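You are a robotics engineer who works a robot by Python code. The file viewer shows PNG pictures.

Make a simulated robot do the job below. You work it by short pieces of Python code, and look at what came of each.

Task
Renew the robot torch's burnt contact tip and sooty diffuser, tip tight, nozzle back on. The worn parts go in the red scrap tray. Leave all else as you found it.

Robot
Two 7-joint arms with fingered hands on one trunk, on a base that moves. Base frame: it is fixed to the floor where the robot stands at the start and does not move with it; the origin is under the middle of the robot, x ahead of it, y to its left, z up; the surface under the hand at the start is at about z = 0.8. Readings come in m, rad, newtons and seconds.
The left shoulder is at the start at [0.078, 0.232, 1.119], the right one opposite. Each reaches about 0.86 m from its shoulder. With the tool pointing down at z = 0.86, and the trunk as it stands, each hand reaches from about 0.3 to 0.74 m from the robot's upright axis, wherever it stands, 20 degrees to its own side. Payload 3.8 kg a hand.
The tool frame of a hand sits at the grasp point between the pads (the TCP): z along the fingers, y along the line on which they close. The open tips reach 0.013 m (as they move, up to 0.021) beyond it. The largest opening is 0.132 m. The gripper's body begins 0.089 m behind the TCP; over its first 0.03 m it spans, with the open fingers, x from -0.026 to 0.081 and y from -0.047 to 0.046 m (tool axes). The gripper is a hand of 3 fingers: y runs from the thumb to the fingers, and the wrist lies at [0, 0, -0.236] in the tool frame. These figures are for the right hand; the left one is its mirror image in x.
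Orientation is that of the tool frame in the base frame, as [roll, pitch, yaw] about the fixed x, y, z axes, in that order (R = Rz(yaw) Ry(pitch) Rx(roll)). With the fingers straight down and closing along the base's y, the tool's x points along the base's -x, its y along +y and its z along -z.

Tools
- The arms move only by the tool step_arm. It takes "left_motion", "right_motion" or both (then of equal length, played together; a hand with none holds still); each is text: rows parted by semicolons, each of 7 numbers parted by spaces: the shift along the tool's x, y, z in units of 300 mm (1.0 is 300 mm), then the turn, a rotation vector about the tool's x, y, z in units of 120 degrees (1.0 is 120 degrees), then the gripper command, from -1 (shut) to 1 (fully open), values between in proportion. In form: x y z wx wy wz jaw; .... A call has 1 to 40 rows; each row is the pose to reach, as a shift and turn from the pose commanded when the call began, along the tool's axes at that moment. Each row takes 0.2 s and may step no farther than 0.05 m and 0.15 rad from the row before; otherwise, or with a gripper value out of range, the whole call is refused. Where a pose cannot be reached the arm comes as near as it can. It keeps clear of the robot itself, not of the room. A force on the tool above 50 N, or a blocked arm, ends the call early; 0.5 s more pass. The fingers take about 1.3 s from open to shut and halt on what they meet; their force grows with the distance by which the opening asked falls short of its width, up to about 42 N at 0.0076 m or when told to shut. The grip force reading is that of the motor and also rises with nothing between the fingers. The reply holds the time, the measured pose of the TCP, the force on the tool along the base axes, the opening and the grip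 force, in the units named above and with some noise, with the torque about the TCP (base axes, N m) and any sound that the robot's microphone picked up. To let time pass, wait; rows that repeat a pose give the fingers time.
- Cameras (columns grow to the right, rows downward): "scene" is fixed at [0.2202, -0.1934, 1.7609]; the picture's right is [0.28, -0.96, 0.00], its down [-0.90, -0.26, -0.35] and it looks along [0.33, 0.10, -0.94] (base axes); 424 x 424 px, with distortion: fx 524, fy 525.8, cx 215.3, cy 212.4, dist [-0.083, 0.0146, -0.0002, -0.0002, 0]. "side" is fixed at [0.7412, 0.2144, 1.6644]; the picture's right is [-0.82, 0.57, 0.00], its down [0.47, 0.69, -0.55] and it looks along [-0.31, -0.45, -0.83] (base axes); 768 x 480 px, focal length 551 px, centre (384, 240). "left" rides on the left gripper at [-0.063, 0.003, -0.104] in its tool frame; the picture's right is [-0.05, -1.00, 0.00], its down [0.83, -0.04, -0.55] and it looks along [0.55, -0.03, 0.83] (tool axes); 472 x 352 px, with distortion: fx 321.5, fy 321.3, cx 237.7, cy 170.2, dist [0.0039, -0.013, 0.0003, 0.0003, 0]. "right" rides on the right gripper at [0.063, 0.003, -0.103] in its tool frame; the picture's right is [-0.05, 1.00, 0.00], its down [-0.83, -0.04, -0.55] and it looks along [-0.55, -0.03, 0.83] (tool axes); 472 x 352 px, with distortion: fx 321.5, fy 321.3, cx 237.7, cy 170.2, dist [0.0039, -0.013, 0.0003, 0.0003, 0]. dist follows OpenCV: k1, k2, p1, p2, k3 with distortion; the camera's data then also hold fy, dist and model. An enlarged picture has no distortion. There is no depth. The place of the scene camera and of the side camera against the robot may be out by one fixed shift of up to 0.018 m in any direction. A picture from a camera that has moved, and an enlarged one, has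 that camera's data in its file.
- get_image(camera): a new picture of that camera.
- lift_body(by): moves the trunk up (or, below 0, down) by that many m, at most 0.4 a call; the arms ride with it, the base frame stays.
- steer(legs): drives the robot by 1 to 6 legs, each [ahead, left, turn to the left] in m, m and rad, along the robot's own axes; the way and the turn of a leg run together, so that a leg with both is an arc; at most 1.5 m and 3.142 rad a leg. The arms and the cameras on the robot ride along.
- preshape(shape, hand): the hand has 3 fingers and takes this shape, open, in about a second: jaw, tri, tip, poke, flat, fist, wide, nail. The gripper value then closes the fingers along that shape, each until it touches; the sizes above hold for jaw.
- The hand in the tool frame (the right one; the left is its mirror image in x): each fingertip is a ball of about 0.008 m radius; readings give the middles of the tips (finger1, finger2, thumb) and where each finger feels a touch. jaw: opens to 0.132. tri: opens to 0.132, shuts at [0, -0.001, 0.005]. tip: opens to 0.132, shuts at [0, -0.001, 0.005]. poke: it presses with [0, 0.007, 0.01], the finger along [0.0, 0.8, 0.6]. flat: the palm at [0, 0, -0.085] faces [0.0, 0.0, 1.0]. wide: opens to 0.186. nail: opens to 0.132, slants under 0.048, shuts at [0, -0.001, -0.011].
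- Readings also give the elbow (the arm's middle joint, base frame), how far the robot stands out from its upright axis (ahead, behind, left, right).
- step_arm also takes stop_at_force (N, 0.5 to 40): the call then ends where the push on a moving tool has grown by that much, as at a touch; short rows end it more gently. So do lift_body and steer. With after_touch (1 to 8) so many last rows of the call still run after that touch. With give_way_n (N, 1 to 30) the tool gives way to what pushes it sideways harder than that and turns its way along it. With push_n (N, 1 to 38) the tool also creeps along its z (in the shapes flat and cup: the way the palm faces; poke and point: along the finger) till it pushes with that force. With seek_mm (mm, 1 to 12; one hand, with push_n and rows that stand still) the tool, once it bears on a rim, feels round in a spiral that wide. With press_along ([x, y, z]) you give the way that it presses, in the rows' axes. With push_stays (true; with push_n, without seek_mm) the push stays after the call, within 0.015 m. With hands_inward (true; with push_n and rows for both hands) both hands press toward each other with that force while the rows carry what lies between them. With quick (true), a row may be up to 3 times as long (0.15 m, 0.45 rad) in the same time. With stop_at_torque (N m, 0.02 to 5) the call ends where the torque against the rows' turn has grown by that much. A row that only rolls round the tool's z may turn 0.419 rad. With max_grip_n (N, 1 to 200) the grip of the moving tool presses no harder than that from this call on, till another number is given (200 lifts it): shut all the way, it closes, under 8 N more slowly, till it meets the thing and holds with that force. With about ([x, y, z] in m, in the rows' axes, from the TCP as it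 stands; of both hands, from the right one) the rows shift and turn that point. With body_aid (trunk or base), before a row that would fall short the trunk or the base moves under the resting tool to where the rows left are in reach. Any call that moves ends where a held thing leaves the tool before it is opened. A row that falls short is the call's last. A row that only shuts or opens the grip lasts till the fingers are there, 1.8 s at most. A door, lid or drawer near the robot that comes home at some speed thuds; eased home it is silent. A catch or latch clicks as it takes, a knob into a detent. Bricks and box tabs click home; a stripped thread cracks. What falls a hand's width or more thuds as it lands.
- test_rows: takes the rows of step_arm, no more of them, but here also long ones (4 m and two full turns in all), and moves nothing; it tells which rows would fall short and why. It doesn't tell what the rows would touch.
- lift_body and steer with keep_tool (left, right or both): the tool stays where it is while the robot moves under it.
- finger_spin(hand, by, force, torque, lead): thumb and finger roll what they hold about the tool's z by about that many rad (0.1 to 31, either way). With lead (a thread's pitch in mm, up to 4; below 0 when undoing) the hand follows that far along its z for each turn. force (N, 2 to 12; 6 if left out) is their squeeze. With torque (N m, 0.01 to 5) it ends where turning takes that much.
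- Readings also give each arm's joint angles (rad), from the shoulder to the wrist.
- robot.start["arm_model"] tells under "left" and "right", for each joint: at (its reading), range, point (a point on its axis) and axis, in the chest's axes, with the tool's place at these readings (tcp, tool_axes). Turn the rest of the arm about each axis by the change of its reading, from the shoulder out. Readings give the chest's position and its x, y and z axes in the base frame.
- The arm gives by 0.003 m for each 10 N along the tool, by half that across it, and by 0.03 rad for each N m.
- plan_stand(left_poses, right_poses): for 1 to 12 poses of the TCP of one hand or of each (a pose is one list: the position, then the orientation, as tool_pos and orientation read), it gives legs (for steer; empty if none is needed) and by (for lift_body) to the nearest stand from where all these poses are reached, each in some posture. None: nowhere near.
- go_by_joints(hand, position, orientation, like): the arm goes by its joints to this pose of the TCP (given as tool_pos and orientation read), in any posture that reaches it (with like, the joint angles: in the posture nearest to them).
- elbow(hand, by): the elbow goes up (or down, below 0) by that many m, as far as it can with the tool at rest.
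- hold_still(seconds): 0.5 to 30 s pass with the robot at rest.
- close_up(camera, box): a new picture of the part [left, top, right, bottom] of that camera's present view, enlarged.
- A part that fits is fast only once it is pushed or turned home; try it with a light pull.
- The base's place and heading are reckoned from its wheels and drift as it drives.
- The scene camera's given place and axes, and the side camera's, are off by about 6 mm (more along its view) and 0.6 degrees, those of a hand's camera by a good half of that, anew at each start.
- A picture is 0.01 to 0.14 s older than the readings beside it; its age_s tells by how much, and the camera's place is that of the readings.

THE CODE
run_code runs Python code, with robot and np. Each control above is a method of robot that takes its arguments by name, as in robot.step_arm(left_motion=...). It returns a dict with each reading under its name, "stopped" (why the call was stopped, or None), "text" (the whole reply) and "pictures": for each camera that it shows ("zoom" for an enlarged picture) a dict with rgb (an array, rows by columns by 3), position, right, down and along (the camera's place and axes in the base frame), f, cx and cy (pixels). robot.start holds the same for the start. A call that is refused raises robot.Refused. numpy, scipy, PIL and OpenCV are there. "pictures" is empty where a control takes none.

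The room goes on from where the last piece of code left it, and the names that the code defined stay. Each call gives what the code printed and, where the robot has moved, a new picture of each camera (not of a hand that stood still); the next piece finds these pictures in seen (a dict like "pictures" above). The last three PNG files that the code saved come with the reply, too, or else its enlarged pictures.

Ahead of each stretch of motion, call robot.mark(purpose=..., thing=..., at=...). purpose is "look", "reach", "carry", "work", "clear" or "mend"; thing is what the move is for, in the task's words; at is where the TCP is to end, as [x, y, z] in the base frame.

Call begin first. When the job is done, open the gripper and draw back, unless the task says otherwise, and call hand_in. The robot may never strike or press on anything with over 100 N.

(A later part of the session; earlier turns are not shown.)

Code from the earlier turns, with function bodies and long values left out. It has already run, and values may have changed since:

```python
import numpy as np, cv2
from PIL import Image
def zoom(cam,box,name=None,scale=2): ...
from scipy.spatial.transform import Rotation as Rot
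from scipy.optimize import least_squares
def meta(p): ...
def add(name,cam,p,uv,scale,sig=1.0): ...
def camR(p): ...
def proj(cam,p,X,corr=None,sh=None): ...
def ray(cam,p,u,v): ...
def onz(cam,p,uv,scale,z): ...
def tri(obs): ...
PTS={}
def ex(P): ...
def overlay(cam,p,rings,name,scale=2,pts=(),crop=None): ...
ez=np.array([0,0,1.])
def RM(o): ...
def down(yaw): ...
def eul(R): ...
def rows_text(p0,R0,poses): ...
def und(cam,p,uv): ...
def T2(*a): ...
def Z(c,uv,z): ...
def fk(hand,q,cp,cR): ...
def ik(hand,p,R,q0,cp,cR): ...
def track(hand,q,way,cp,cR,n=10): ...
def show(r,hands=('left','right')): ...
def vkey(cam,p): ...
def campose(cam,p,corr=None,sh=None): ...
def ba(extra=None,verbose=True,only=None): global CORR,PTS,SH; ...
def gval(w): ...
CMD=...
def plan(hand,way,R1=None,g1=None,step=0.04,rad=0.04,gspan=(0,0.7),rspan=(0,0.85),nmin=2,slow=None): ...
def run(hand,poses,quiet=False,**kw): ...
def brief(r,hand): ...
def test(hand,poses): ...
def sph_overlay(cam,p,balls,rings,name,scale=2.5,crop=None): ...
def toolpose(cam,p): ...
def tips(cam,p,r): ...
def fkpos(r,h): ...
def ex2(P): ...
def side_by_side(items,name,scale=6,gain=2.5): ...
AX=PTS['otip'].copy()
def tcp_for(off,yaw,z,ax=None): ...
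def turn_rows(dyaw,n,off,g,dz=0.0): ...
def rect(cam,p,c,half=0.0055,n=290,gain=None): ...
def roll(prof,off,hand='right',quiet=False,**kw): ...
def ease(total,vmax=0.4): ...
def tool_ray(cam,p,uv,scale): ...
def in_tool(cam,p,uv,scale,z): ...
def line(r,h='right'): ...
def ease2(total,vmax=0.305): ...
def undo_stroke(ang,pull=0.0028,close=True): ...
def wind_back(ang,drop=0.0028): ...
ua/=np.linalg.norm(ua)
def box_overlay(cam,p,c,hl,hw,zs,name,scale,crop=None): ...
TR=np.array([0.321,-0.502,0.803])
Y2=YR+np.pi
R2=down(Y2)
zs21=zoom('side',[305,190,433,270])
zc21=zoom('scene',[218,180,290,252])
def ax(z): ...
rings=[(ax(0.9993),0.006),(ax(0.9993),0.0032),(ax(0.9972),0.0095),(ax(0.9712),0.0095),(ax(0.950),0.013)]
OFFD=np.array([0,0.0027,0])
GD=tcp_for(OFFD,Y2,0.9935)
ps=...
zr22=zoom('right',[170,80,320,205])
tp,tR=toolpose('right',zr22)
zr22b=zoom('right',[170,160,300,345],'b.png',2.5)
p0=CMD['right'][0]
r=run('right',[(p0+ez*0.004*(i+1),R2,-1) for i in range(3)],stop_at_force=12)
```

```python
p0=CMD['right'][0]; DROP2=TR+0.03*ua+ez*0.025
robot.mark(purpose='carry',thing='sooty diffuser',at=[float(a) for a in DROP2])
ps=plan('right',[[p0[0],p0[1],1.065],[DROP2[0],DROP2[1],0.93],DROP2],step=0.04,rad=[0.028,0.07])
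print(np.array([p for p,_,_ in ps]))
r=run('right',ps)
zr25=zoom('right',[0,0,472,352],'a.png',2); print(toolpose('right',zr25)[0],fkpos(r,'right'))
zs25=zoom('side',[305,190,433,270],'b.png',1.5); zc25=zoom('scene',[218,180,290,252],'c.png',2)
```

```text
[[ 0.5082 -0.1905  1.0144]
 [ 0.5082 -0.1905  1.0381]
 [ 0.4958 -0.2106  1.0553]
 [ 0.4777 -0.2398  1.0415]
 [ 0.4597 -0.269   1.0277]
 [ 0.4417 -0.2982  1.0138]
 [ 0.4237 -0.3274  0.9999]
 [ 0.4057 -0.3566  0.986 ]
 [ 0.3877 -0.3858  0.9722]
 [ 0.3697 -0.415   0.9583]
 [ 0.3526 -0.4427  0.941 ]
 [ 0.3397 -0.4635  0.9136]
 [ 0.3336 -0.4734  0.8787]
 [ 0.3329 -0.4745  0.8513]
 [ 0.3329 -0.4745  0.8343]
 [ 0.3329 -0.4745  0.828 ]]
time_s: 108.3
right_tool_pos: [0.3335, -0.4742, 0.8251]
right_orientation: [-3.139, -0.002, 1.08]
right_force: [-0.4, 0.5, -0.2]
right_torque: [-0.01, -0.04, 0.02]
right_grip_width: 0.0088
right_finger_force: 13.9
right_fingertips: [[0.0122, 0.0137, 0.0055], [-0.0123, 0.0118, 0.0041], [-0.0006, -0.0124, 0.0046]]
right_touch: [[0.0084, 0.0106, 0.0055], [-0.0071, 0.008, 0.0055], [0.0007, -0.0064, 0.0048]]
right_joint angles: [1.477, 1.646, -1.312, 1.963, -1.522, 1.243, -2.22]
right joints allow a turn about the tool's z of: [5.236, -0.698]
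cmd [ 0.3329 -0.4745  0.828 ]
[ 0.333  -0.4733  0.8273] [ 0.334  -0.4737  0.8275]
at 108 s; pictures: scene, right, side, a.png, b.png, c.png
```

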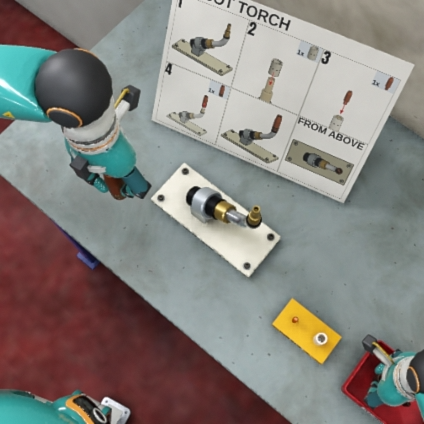

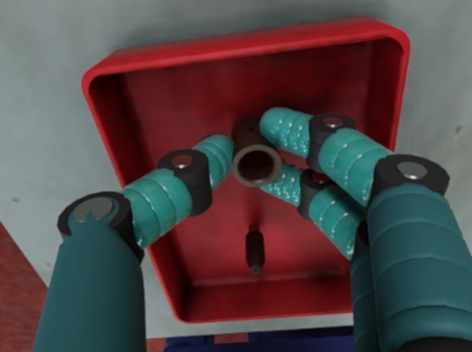

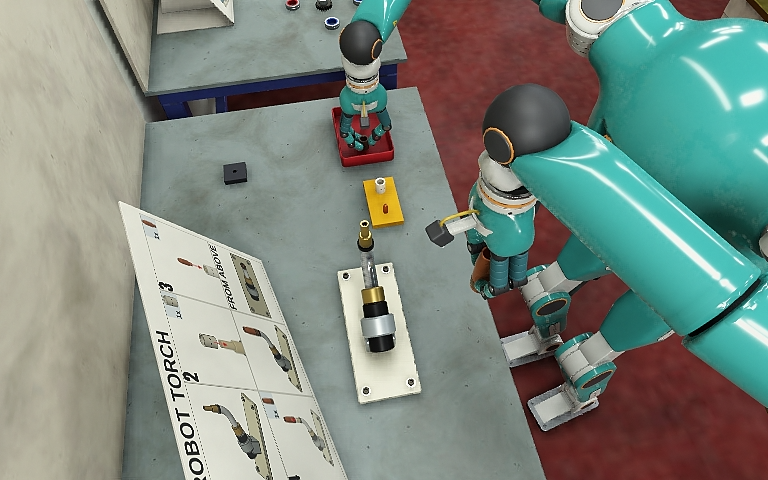

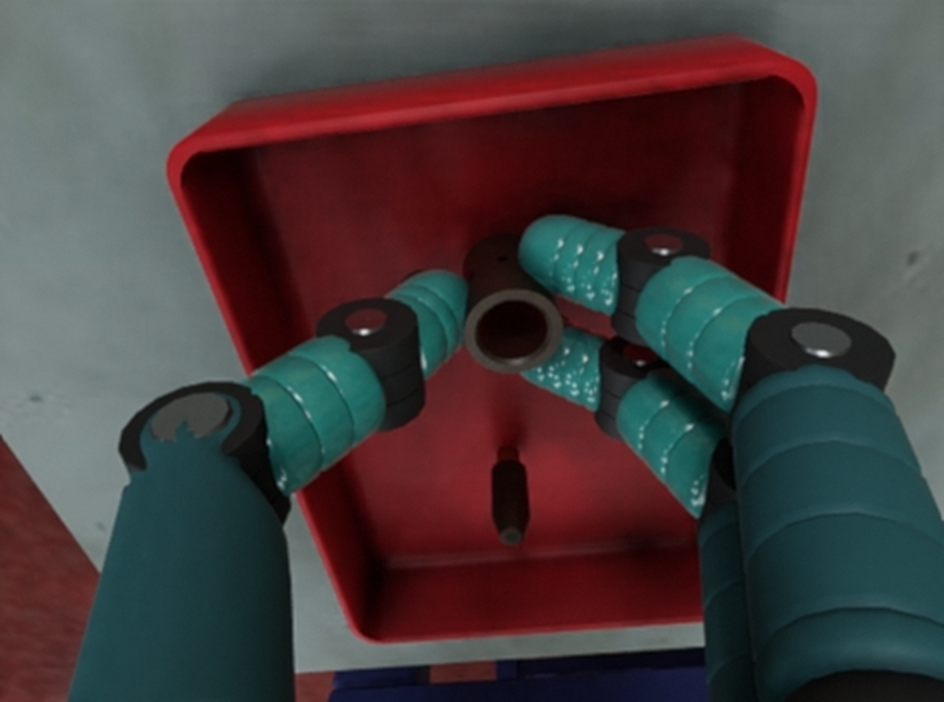

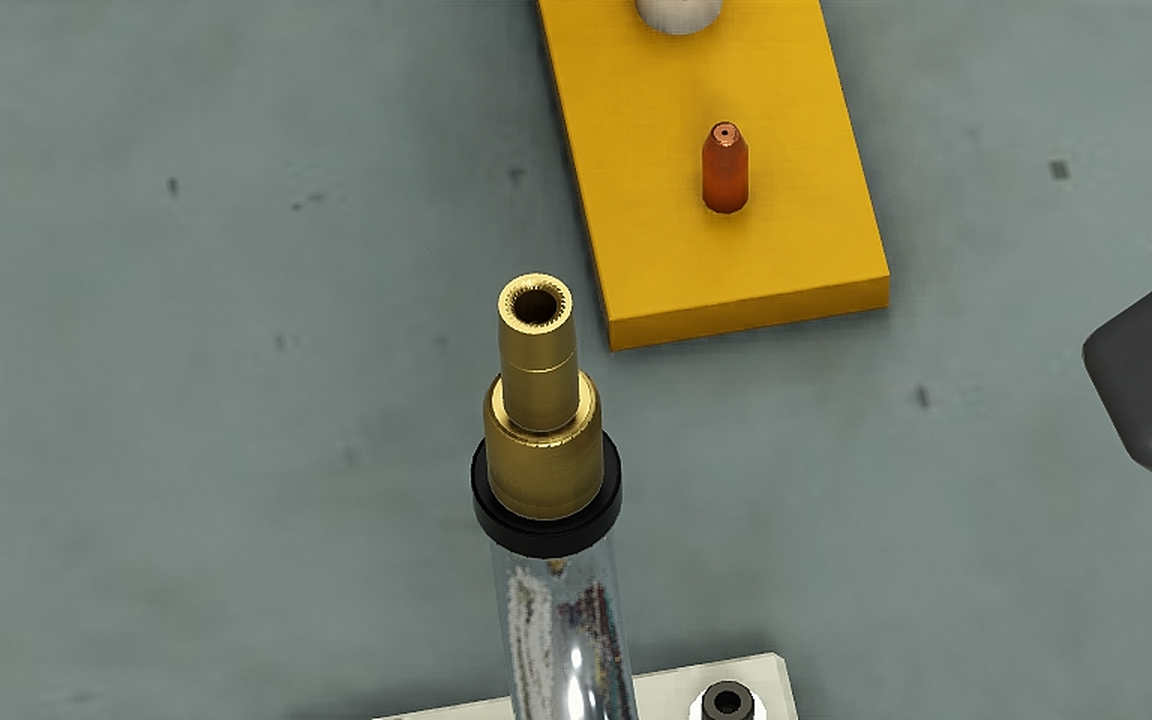

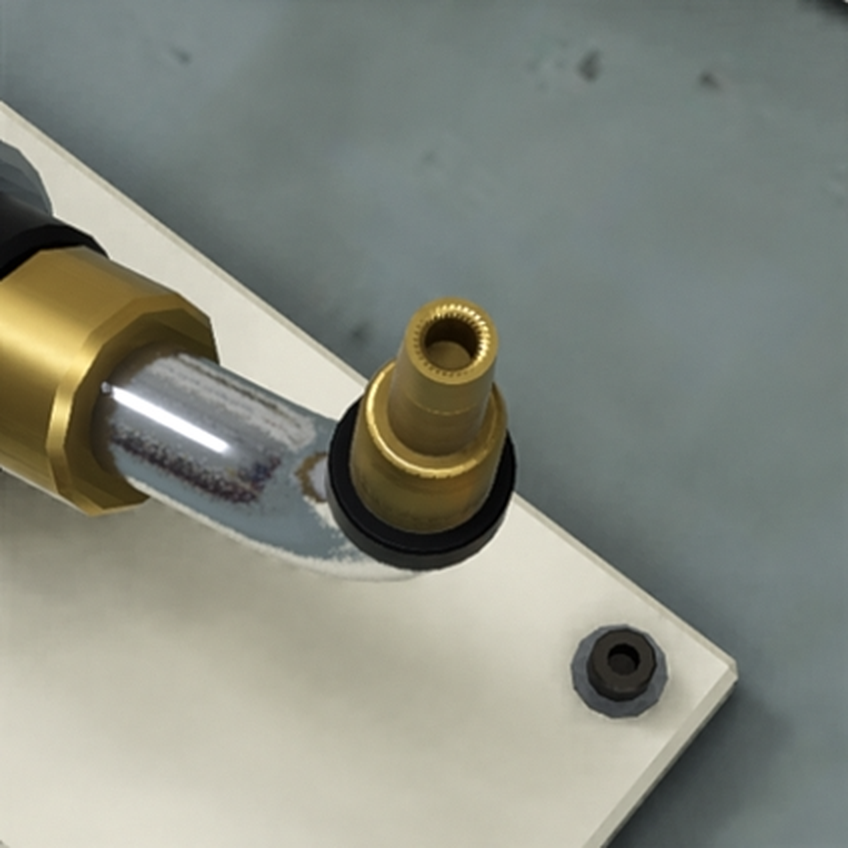

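```python
zr25b=zoom('right',[215,215,295,280],'a.png',2.5)
add('post','right',zr22,(659,630),2.5); add('post','side',zs25,(535,304),1.5); add('post','scene',zc25,(452,340),2)
add('s1','right',zr22,(345,42),2.5); add('ndif','right',zr22b,(499,402),2.5); add('ntip','right',zr22b,(461,222),2.5); add('y2','right',zr22b,(413,414),2.5); add('y1','right',zr22b,(632,396),2.5)
def ex3(P): return list(ex(P))+list((P['post']-P['otip'])[:2]/0.0001)+list((P['noz']-P['otip'])[:2]/0.0002)
ba(ex3,only=['otip','ntip','ndif','y3b','y3','post'])
```

```text
cost 27.37248029850767 n 148
scene [ 0.0029 -0.0007  0.0059 -0.011   0.0101  0.008 ]
side [ 0.0018  0.0004 -0.0027  0.001  -0.0078  0.0009]
right [-0.0028 -0.0013 -0.0067  0.0026 -0.0009 -0.0053]
left [-0.001  -0.0008 -0.0002 -0.0018  0.0003 -0.0004]
left view [ 0.0005 -0.0001 -0.0001 -0.     -0.0006  0.0004]
left view [-0.0001  0.0002 -0.0001  0.0004  0.0002 -0.0002]
left view [-0.0002  0.0003  0.0001 -0.0002  0.0005 -0.0002]
right view [ 0.0003  0.0003  0.      0.0002 -0.0002  0.0002]
right view [-0.0006  0.      0.0007  0.0001  0.0003  0.0005]
right view [ 0.0001  0.0009 -0.0007 -0.0002  0.0001  0.0001]
right view [ 0.0004 -0.0015 -0.0002 -0.0002 -0.0009 -0.0003]
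right view [-0.0005  0.      0.0001 -0.0001  0.0004 -0.0002]
right view [ 0.0001 -0.0001  0.0003  0.0001 -0.0006  0.0002]
drift [-0.     -0.0005  0.0024]
shift [ 0.0057 -0.006  -0.0057]
ndif [ 0.3738 -0.3568  0.8366] [0.0006 0.0006 0.002 ]
ntip [ 0.3954 -0.3073  0.8326] [0.0005 0.0005 0.002 ]
otip [ 0.5109 -0.1918  1.021 ] [0.0004 0.0004 0.0017]
post [ 0.5109 -0.1918  0.9988] [0.0004 0.0004 0.0018]
y3 [ 0.3787 -0.2706  0.8107] [0.0005 0.0005 0.0021]
y3b [ 0.3787 -0.2707  0.7989] [0.0005 0.0005 0.0021]
at 108 s; pictures: a.png
```

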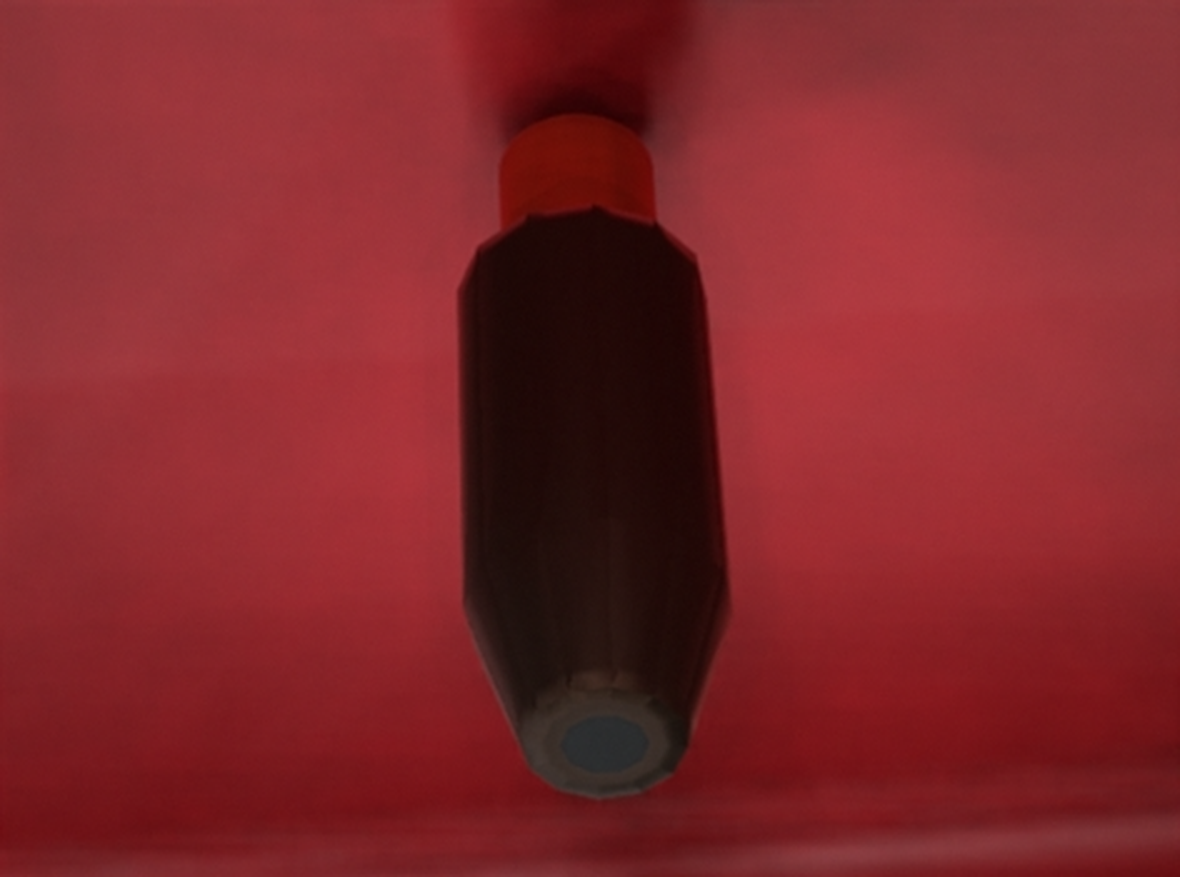

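```python
AX=PTS['otip'].copy(); ND=PTS['ndif'].copy(); NT=PTS['ntip'].copy()
p0=CMD['right'][0]
robot.mark(purpose='clear',thing='sooty diffuser',at=[float(a) for a in p0])
r=run('right',[(p0-ez*0.0015,R2,gval(0.034))],quiet=True); line(r)
OFFD=np.array([0.0003,0.0038,0])
GN=tcp_for(OFFD,Y2,0.8338,ND)
robot.mark(purpose='reach',thing='new diffuser',at=[float(a) for a in GN])
ps=plan('right',[[p0[0],p0[1],0.89],[GN[0],GN[1],0.89],GN],g1=gval(0.038),step=0.03,rad=[0.035,0.032])
print(np.array([p for p,_,_ in ps]))
r=run('right',ps)
zr26=zoom('right',[170,80,320,205],'a.png',2.5); tp,tR=toolpose('right',zr26); print(tp,fkpos(r,'right'))
```

```text
109.0 None pos [0.3328, -0.472, 0.8241] F [0.4, 0.2, 0.5] None Tz 0.02 w 0.0128 0.1 [[0.0071, 0.0102, 0.0047], None, None] q7 -2.22 heard None
[[ 0.3329 -0.4745  0.8329]
 [ 0.3329 -0.4745  0.8499]
 [ 0.3343 -0.4701  0.8757]
 [ 0.3408 -0.4494  0.8894]
 [ 0.3488 -0.4241  0.89  ]
 [ 0.3567 -0.3987  0.89  ]
 [ 0.3646 -0.3735  0.8883]
 [ 0.3699 -0.3567  0.8701]
 [ 0.3703 -0.3553  0.8505]
 [ 0.3703 -0.3553  0.8384]
 [ 0.3703 -0.3553  0.8338]]
time_s: 111.8
right_tool_pos: [0.3691, -0.3542, 0.8332]
right_orientation: [-3.139, -0.002, 1.08]
right_force: [-0.6, 0.3, 0.1]
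right_torque: [0.01, 0.01, 0.02]
right_grip_width: 0.0368
right_finger_force: 0.1
right_fingertips: [[0.0113, 0.0268, 0.0062], [-0.0115, 0.0276, 0.0044], [-0.0001, -0.0286, 0.0038]]
right_joint angles: [1.637, 1.386, -1.339, 2.056, -1.585, 1.349, -1.845]
right joints allow a turn about the tool's z of: [4.712, -1.047]
cmd [ 0.3703 -0.3553  0.8338]
[ 0.3689 -0.3537  0.8334] [ 0.3695 -0.3539  0.8326]
at 112 s; pictures: scene, right, side, a.png
```

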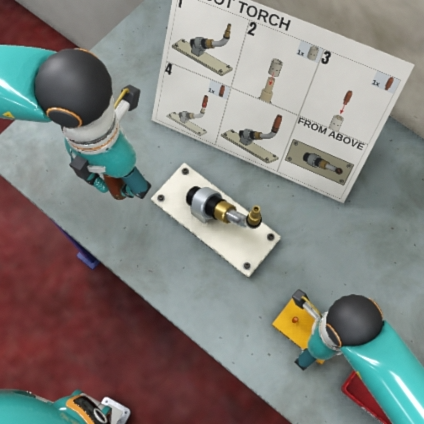

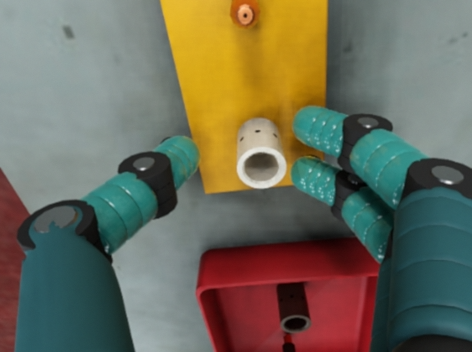

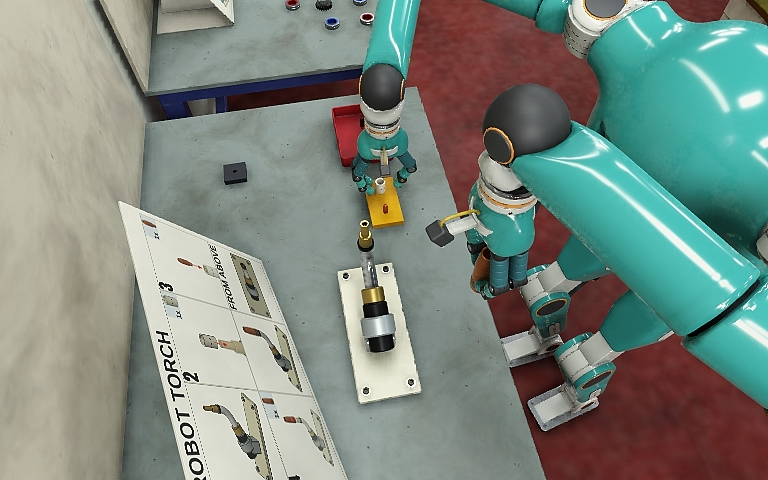

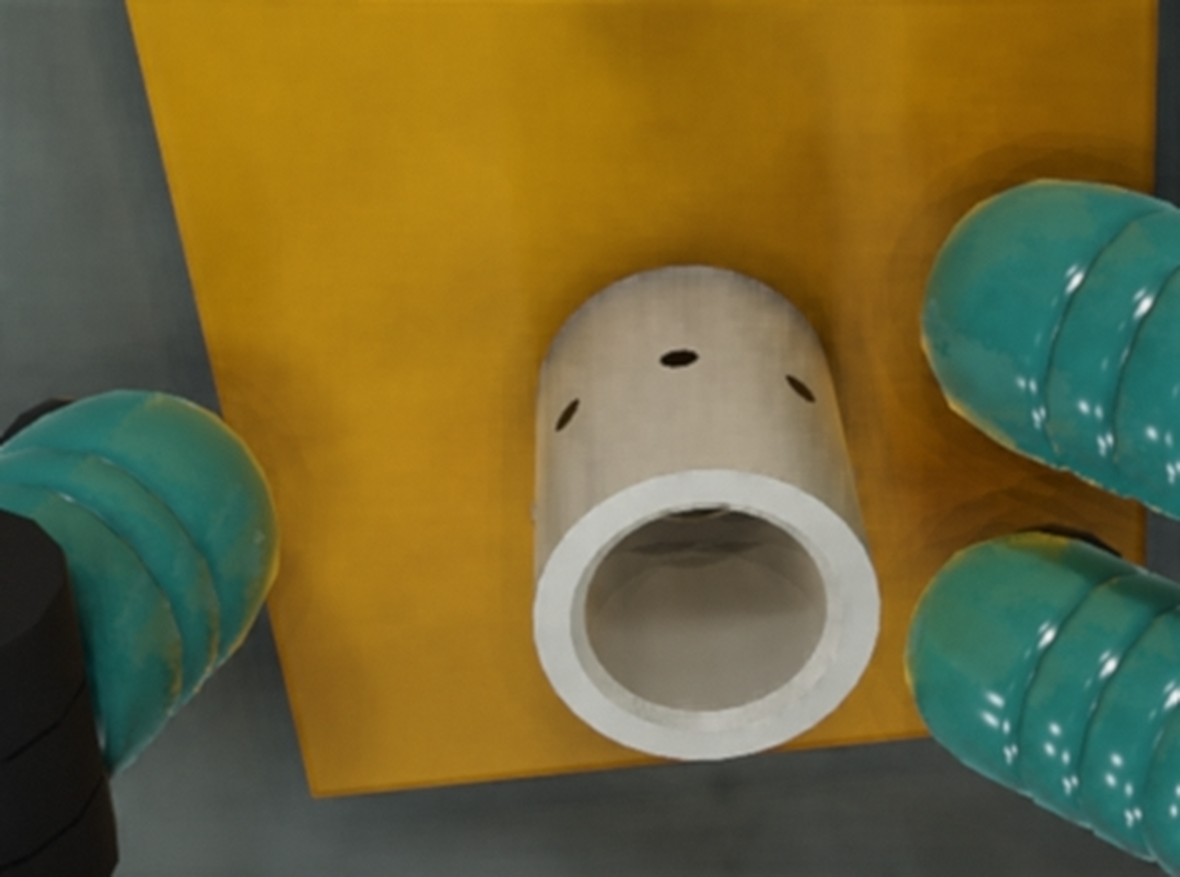

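```python
zr26t=zoom('right',[205,0,285,60])
cur=in_tool('right',zr26,(706,613),2.5,-0.0043); print(cur)
d=cur-np.array([0.0006,0.0038,0]); d[2]=0
p0=CMD['right'][0]+R2@d
r=run('right',[(p0,R2,gval(0.028)),(p0,R2,-1)],max_grip_n=12)
zr27=zoom('right',[170,80,320,205],'a.png',2.5)
Image.fromarray(zr26t['rgb']).resize((944,702),Image.LANCZOS).save('b.png')
```

```text
[ 0.0001  0.006  -0.0043]
time_s: 113.7
right_tool_pos: [0.3707, -0.3556, 0.8314]
right_orientation: [-3.141, -0.002, 1.08]
right_force: [0.6, -0.1, -0.1]
right_torque: [0.0, 0.01, 0.01]
right_grip_width: 0.0114
right_finger_force: 10.8
right_fingertips: [[0.0114, 0.0119, 0.005], [-0.0118, 0.0129, 0.0044], [0.0001, -0.0125, 0.0036]]
right_touch: [[0.0074, 0.0084, 0.0054], [-0.0066, 0.0101, 0.0053], [0.0014, -0.0077, 0.0039]]
right_joint angles: [1.635, 1.384, -1.337, 2.047, -1.585, 1.349, -1.854]
right joints allow a turn about the tool's z of: [4.712, -1.047]
cmd [ 0.372  -0.3568  0.8338]
at 114 s; pictures: scene, right, side, a.png, b.png
```

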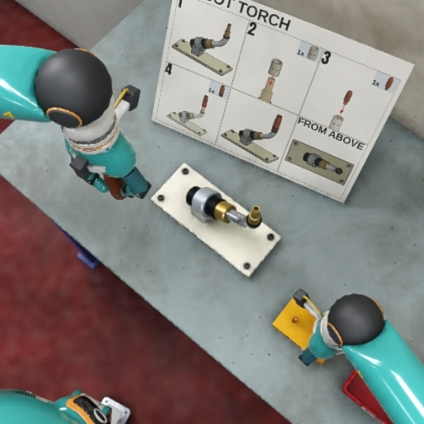

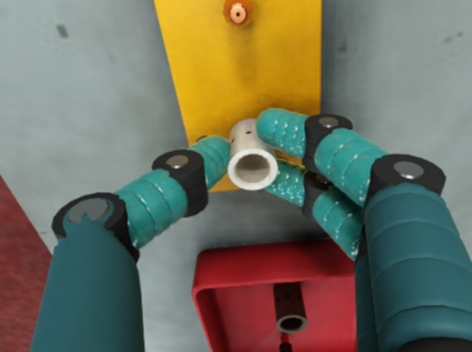

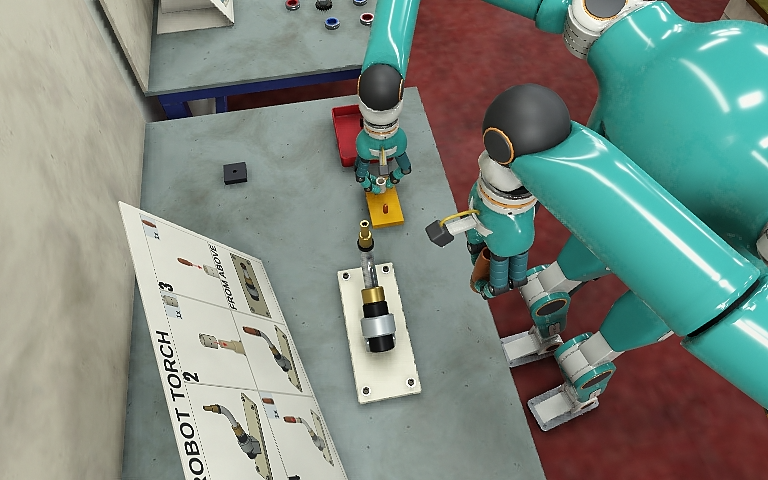

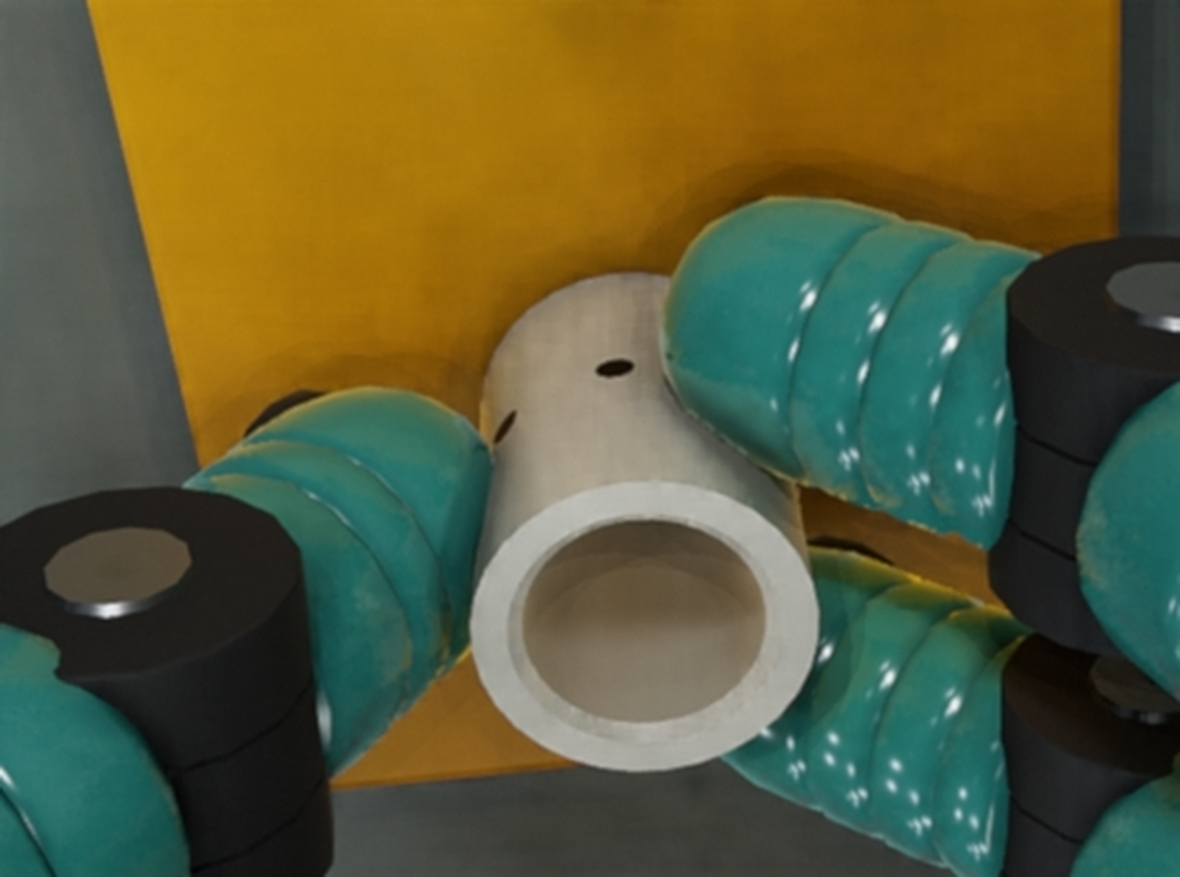

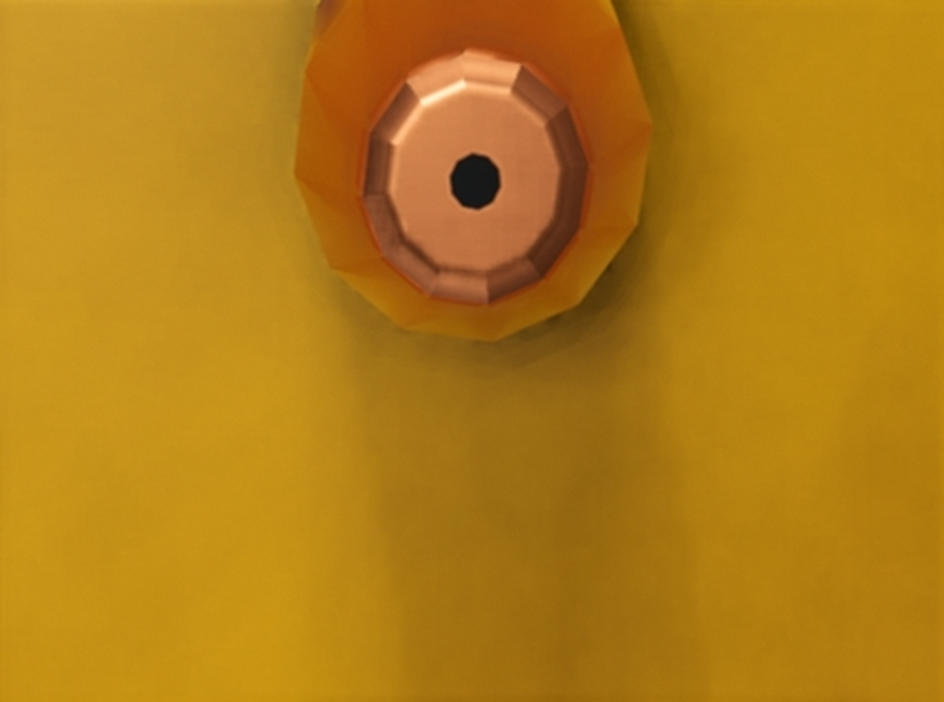

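```python
cur=in_tool('right',zr27,(644,626),2.5,-0.005); print(cur)
p0=CMD['right'][0]
H=tcp_for(cur,Y2,1.0268)
robot.mark(purpose='carry',thing='new diffuser',at=[float(H[0]),float(H[1]),0.993])
ps=plan('right',[[p0[0],p0[1],0.91],[H[0]-0.03,H[1]-0.036,1.055],[H[0],H[1],1.055],H],step=0.032,rad=[0.045,0.05,0.02])
print(np.array([p for p,_,_ in ps]))
r=run('right',ps)
zr28=zoom('right',[170,70,320,195],'a.png',2.5); tp,tR=toolpose('right',zr28); print(tp,fkpos(r,'right'))
zs28=zoom('side',[305,180,433,260],'b.png',1.5)
zc28=zoom('scene',[218,172,290,244],'c.png',2)
```

```text
[-0.0001  0.0026 -0.005 ]
[[ 0.372  -0.3568  0.8414]
 [ 0.372  -0.3568  0.8618]
 [ 0.3744 -0.3539  0.8932]
 [ 0.3832 -0.3431  0.9217]
 [ 0.3973 -0.3259  0.9443]
 [ 0.4125 -0.3073  0.9651]
 [ 0.4278 -0.2886  0.9858]
 [ 0.4431 -0.27    1.0066]
 [ 0.4583 -0.2512  1.0272]
 [ 0.4748 -0.2311  1.0455]
 [ 0.494  -0.208   1.055 ]
 [ 0.5071 -0.1923  1.0464]
 [ 0.5087 -0.1904  1.0323]
 [ 0.5087 -0.1904  1.0268]]
time_s: 116.9
right_tool_pos: [0.5074, -0.1908, 1.0241]
right_orientation: [3.138, -0.007, 1.08]
right_force: [0.7, 0.5, 1.1]
right_torque: [0.03, -0.02, -0.02]
right_grip_width: 0.0103
right_finger_force: 11.9
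right_fingertips: [[0.0121, 0.0102, 0.0051], [-0.0118, 0.0129, 0.0044], [-0.0001, -0.0131, 0.003]]
right_touch: [[0.0067, 0.0092, 0.0048], [-0.0069, 0.0101, 0.0053], [0.0013, -0.0072, 0.004]]
right_joint angles: [2.117, 0.796, -1.225, 1.407, -1.361, 1.754, -1.787]
right joints allow a turn about the tool's z of: [4.887, -1.222]
cmd [ 0.5087 -0.1904  1.0268]
[ 0.5067 -0.1895  1.0254] [ 0.5083 -0.1896  1.0255]
at 117 s; pictures: scene, right, side, a.png, b.png, c.png
```

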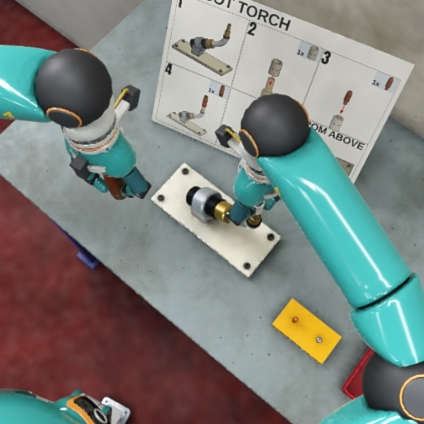

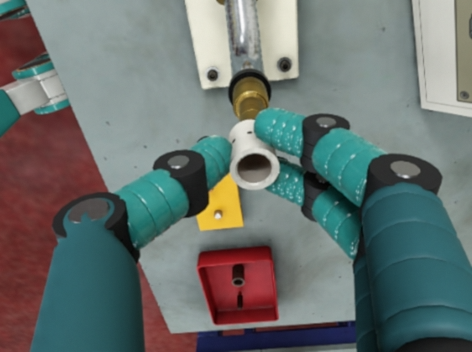

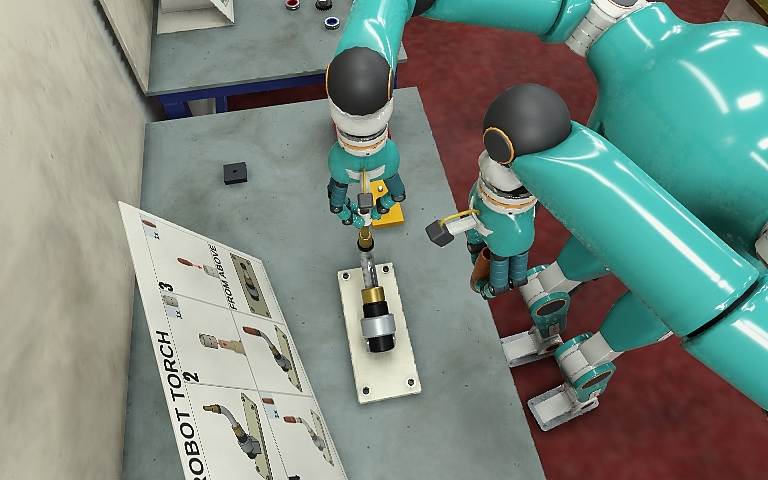

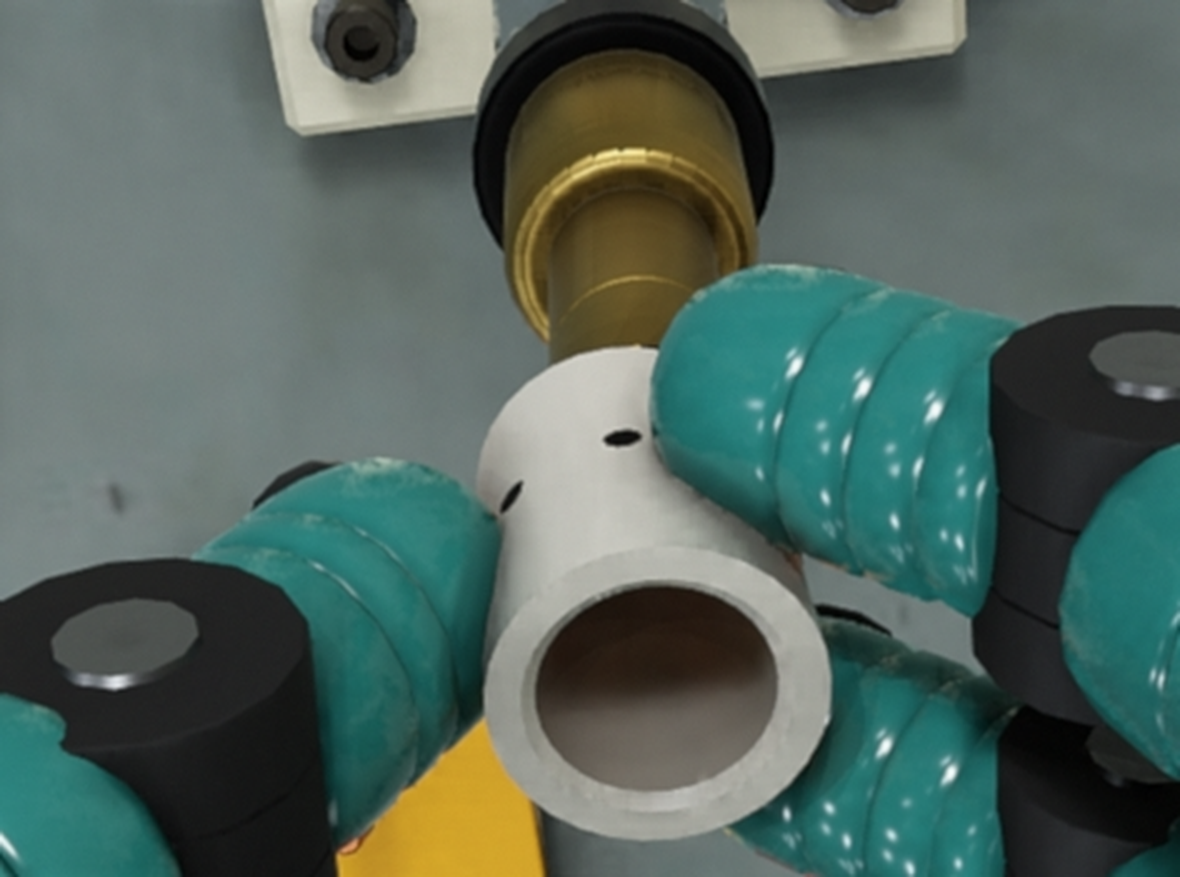

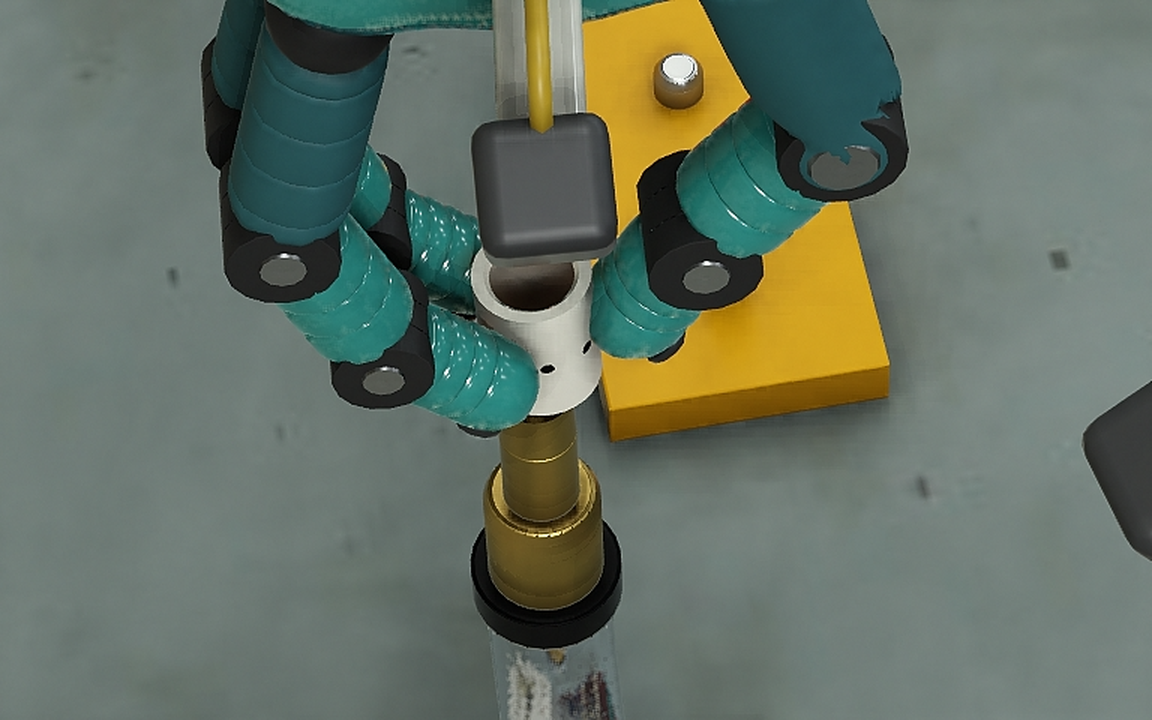

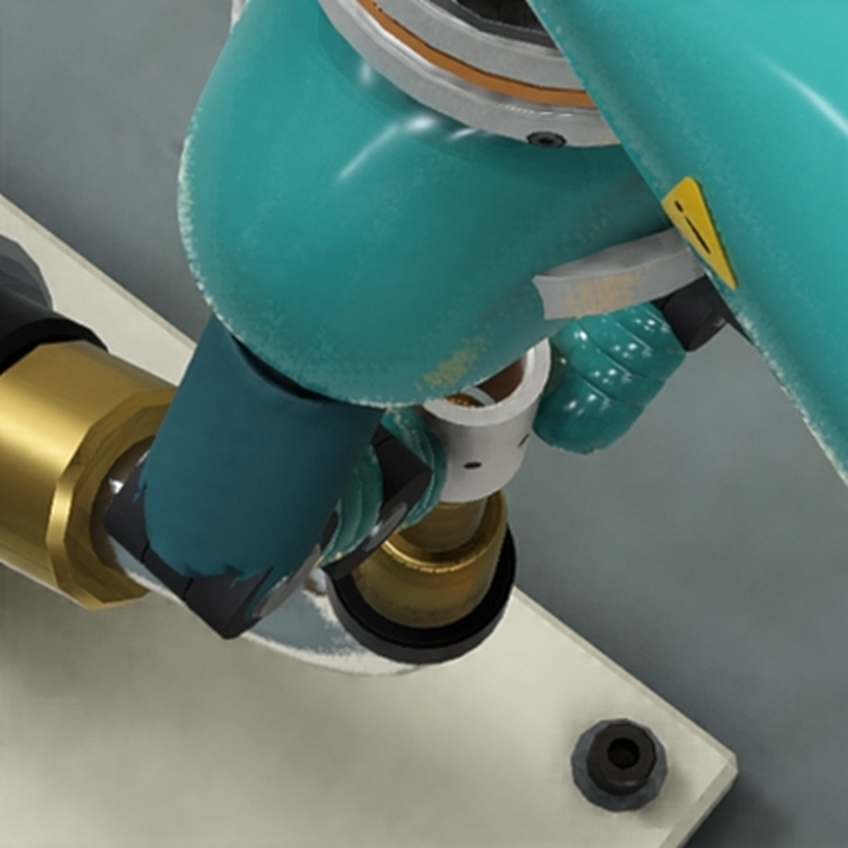

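```python
def ring_pts(c,a,r,n=180):
    a=a/np.linalg.norm(a); e1=np.cross(a,[1.,0,0]); e1/=np.linalg.norm(e1); e2=np.cross(a,e1); t=np.linspace(0,2*np.pi,n+1)
    return c+r*(np.outer(np.cos(t),e1)+np.outer(np.sin(t),e2))
def dist_poly(P,q):
    A,B=P[:-1],P[1:]; d=B-A; t=np.clip(((q-A)*d).sum(1)/(d*d).sum(1),0,1); C=A+d*t[:,None]
    i=np.argmin(((C-q)**2).sum(1)); e=q-C[i]; return np.sign(d[i,0]*e[1]-d[i,1]*e[0])*np.linalg.norm(e)
def fit_part(data,rings,c0,fixed=None,verbose=True,zprior=None):
    """data: (cam,pic,scale,ring name,[uv]); rings: name->(height along the part,radius); fixed: rings of the torch name->(z,radius)"""
    fixed=fixed or {}; hv=sorted({vkey(c,p) for c,p,*_ in data if c in('left','right')})
    def res(x):
        c=x[:3]; a=np.array([x[3],x[4],1.]); a/=np.linalg.norm(a); out=[]
        for cam,p,sc,rn,uvs in data:
            X=ring_pts(c+a*rings[rn][0],a,rings[rn][1]) if rn in rings else ring_pts(np.array([AX[0],AX[1],fixed[rn][0]]),ez,fixed[rn][1])
            k=vkey(cam,p)
            if k in hv: i=hv.index(k); X=X-x[5+3*i:8+3*i]
            P=(proj(cam,p,X)+0.5)*sc-0.5
            out+=[dist_poly(P,np.array(q,float))/(1.5 if cam in('scene','side') else 2.0) for q in uvs]
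        out+=list(x[5:]/0.001)
        if zprior: out.append((c[2]-zprior[0])/zprior[1])
        return np.array(out)
    s=least_squares(res,np.r_[c0,0,0,np.zeros(3*len(hv))],x_scale=1e-3); sd=np.sqrt(np.diag(np.linalg.inv(s.jac.T@s.jac)))
    if verbose: print('bottom',s.x[:3],'+-',sd[:3],'lean',s.x[3:5],'+-',sd[3:5],'views',s.x[5:],'rms',np.sqrt((s.fun**2).mean())); print(np.round(s.fun,1))
    a=np.array([s.x[3],s.x[4],1.]); return s.x[:3],a/np.linalg.norm(a)
DR={'top':(0.026,0.0095),'bot':(0,0.0095),'in':(0.0255,0.0067)}
data=[('side',zs28,1.5,'top',[(471,275),(490,310),(530,321),(570,310),(591,277)]),('side',zs28,1.5,'bot',[(545,415),(575,405),(597,380),(601,366)]),
('scene',zc28,2,'top',[(550,365),(540,397),(510,420),(477,427),(445,420),(424,405)]),('scene',zc28,2,'bot',[(447,500),(465,501),(490,494),(510,478),(521,458)]),
('right',zr28,2.5,'top',[(484,693),(657,548),(831,690),(657,838)]),('right',zr28,2.5,'bot',[(477,480),(510,397),(560,362),(630,346)])]
cB,aD=fit_part(data,DR,np.array([AX[0],AX[1],1.004]))
print('offset from the post',cB-PTS['post'],'tool axes',R2.T@(cB-PTS['post']),R2.T@aD)
def show_fit(cam,p,c,a,rings,name,scale,crop=None,extra=()):
    im=cv2.resize(p['rgb'],None,fx=scale,fy=scale,interpolation=cv2.INTER_CUBIC).copy()
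    for X,col in [(ring_pts(c+a*h,a,rr),(0,255,0)) for h,rr in rings.values()]+[(ring_pts(np.array([AX[0],AX[1],z]),ez,rr),(255,0,255)) for z,rr in extra]:
        uv=(proj(cam,p,X)+0.5)*scale-0.5; cv2.polylines(im,[np.round(uv*16).astype(np.int32)],True,col,1,cv2.LINE_AA,4)
    if crop: im=im[crop[1]:crop[3],crop[0]:crop[2]]
    Image.fromarray(im).save(name)
EXT=[(0.9988,0.0059),(0.9708,0.0098),(0.9497,0.013)]
show_fit('side',zs28,cB,aD,DR,'a.png',3,(800,400,1400,1320),EXT); show_fit('scene',zc28,cB,aD,DR,'b.png',4,(600,600,1200,1350),EXT); show_fit('right',zr28,cB,aD,DR,'c.png',2.5,None,EXT)
```

```text
bottom [ 0.5089 -0.1921  1.0045] +- [0.0001 0.0001 0.0002] lean [ 0.0343 -0.0156] +- [0.0041 0.0039] views [ 0.0005 -0.001   0.0001] rms 0.5051982309711287
[ 0.1  0.1 -0.3  1.   0.3 -0.1 -0.6 -0.9 -0.3 -0.4  0.8  0.1  0.3  0.3 -0.6 -0.5  0.2  0.3 -0.2 -1.   0.3  0.1  0.7 -0.4  0.4  0.5 -0.5 -0.4  0.5 -1.   0.1]
offset from the post [-0.0019 -0.0003  0.0057] tool axes [-0.0012 -0.0016 -0.0057] [ 0.0024  0.0376 -0.9993]
at 117 s; pictures: a.png, b.png, c.png
```

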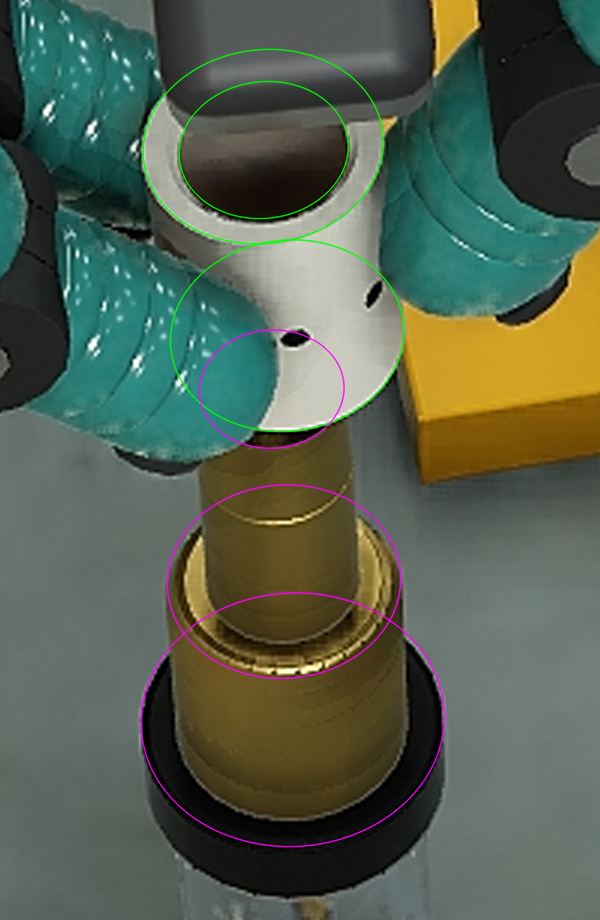

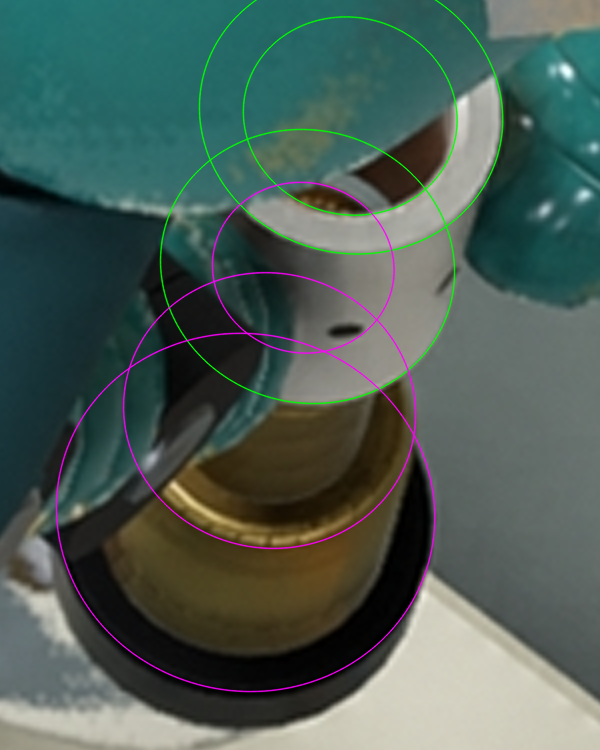

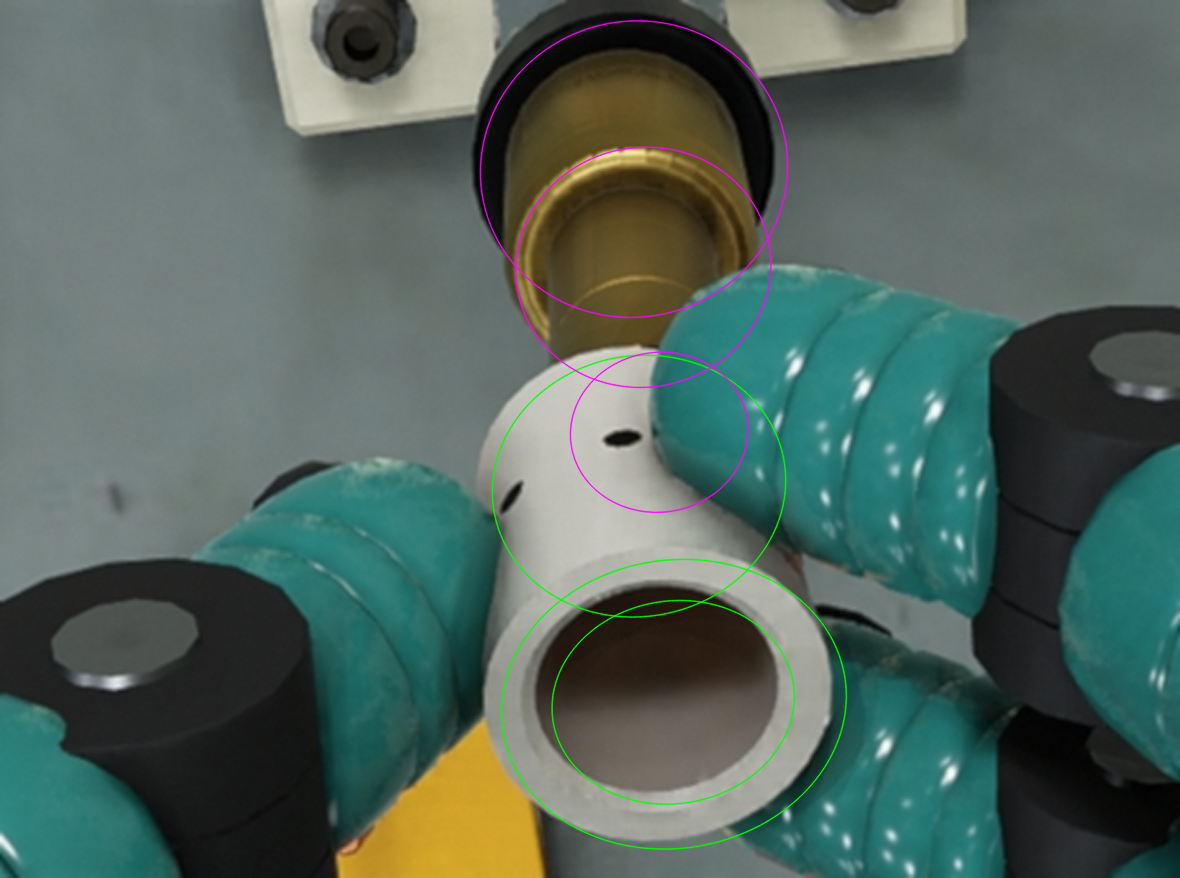

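```python
def align_pose(hand,c,a,target_xy,dz=0.0,tp=None):
    """commanded pose that stands the held part upright with its foot c over target_xy"""
    p0,R0,_=CMD[hand]; w=np.cross(a,ez); Q=Rot.from_rotvec(w).as_matrix()
    tp=p0 if tp is None else tp
    lever=tp-c; new=np.array([target_xy[0],target_xy[1],c[2]+dz])+Q@lever
    return p0+(new-tp),Q@R0
p1,R1=align_pose('right',cB,aD,AX,tp=tp)
print(p1-CMD['right'][0])
dzs=[0.001,0.003,0.006,0.0095,0.014,0.019,0.024,0.028,0.031,0.033,0.0345,0.036]
r=run('right',[(p1-ez*d,R1,-1) for d in dzs],stop_at_force=5)
zr29=zoom('right',[170,80,320,205],'a.png',2.5); tp,tR=toolpose('right',zr29); print(tp,fkpos(r,'right'))
zs29=zoom('side',[305,180,433,260],'b.png',1.5)
```

```text
[ 0.0012  0.0006 -0.0001]
time_s: 119.5
right_tool_pos: [0.5101, -0.1901, 0.9908]
right_orientation: [3.105, -0.005, 1.081]
right_force: [-0.2, 0.5, 2.6]
right_torque: [-0.02, 0.01, 0.0]
right_grip_width: 0.0104
right_finger_force: 12.0
right_fingertips: [[0.0121, 0.0102, 0.0051], [-0.0118, 0.0129, 0.0044], [-0.0001, -0.0131, 0.003]]
right_touch: [[0.0066, 0.0091, 0.0043], [-0.0066, 0.01, 0.0054], [0.0015, -0.0072, 0.003]]
right_joint angles: [2.063, 0.803, -1.246, 1.477, -1.422, 1.688, -1.754]
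right joints allow a turn about the tool's z of: [5.236, -1.222]
cmd [ 0.5099 -0.1898  0.9907]
[ 0.5106 -0.1893  0.9916] [ 0.5097 -0.1896  0.991 ]
at 120 s; pictures: scene, right, side, a.png, b.png
```

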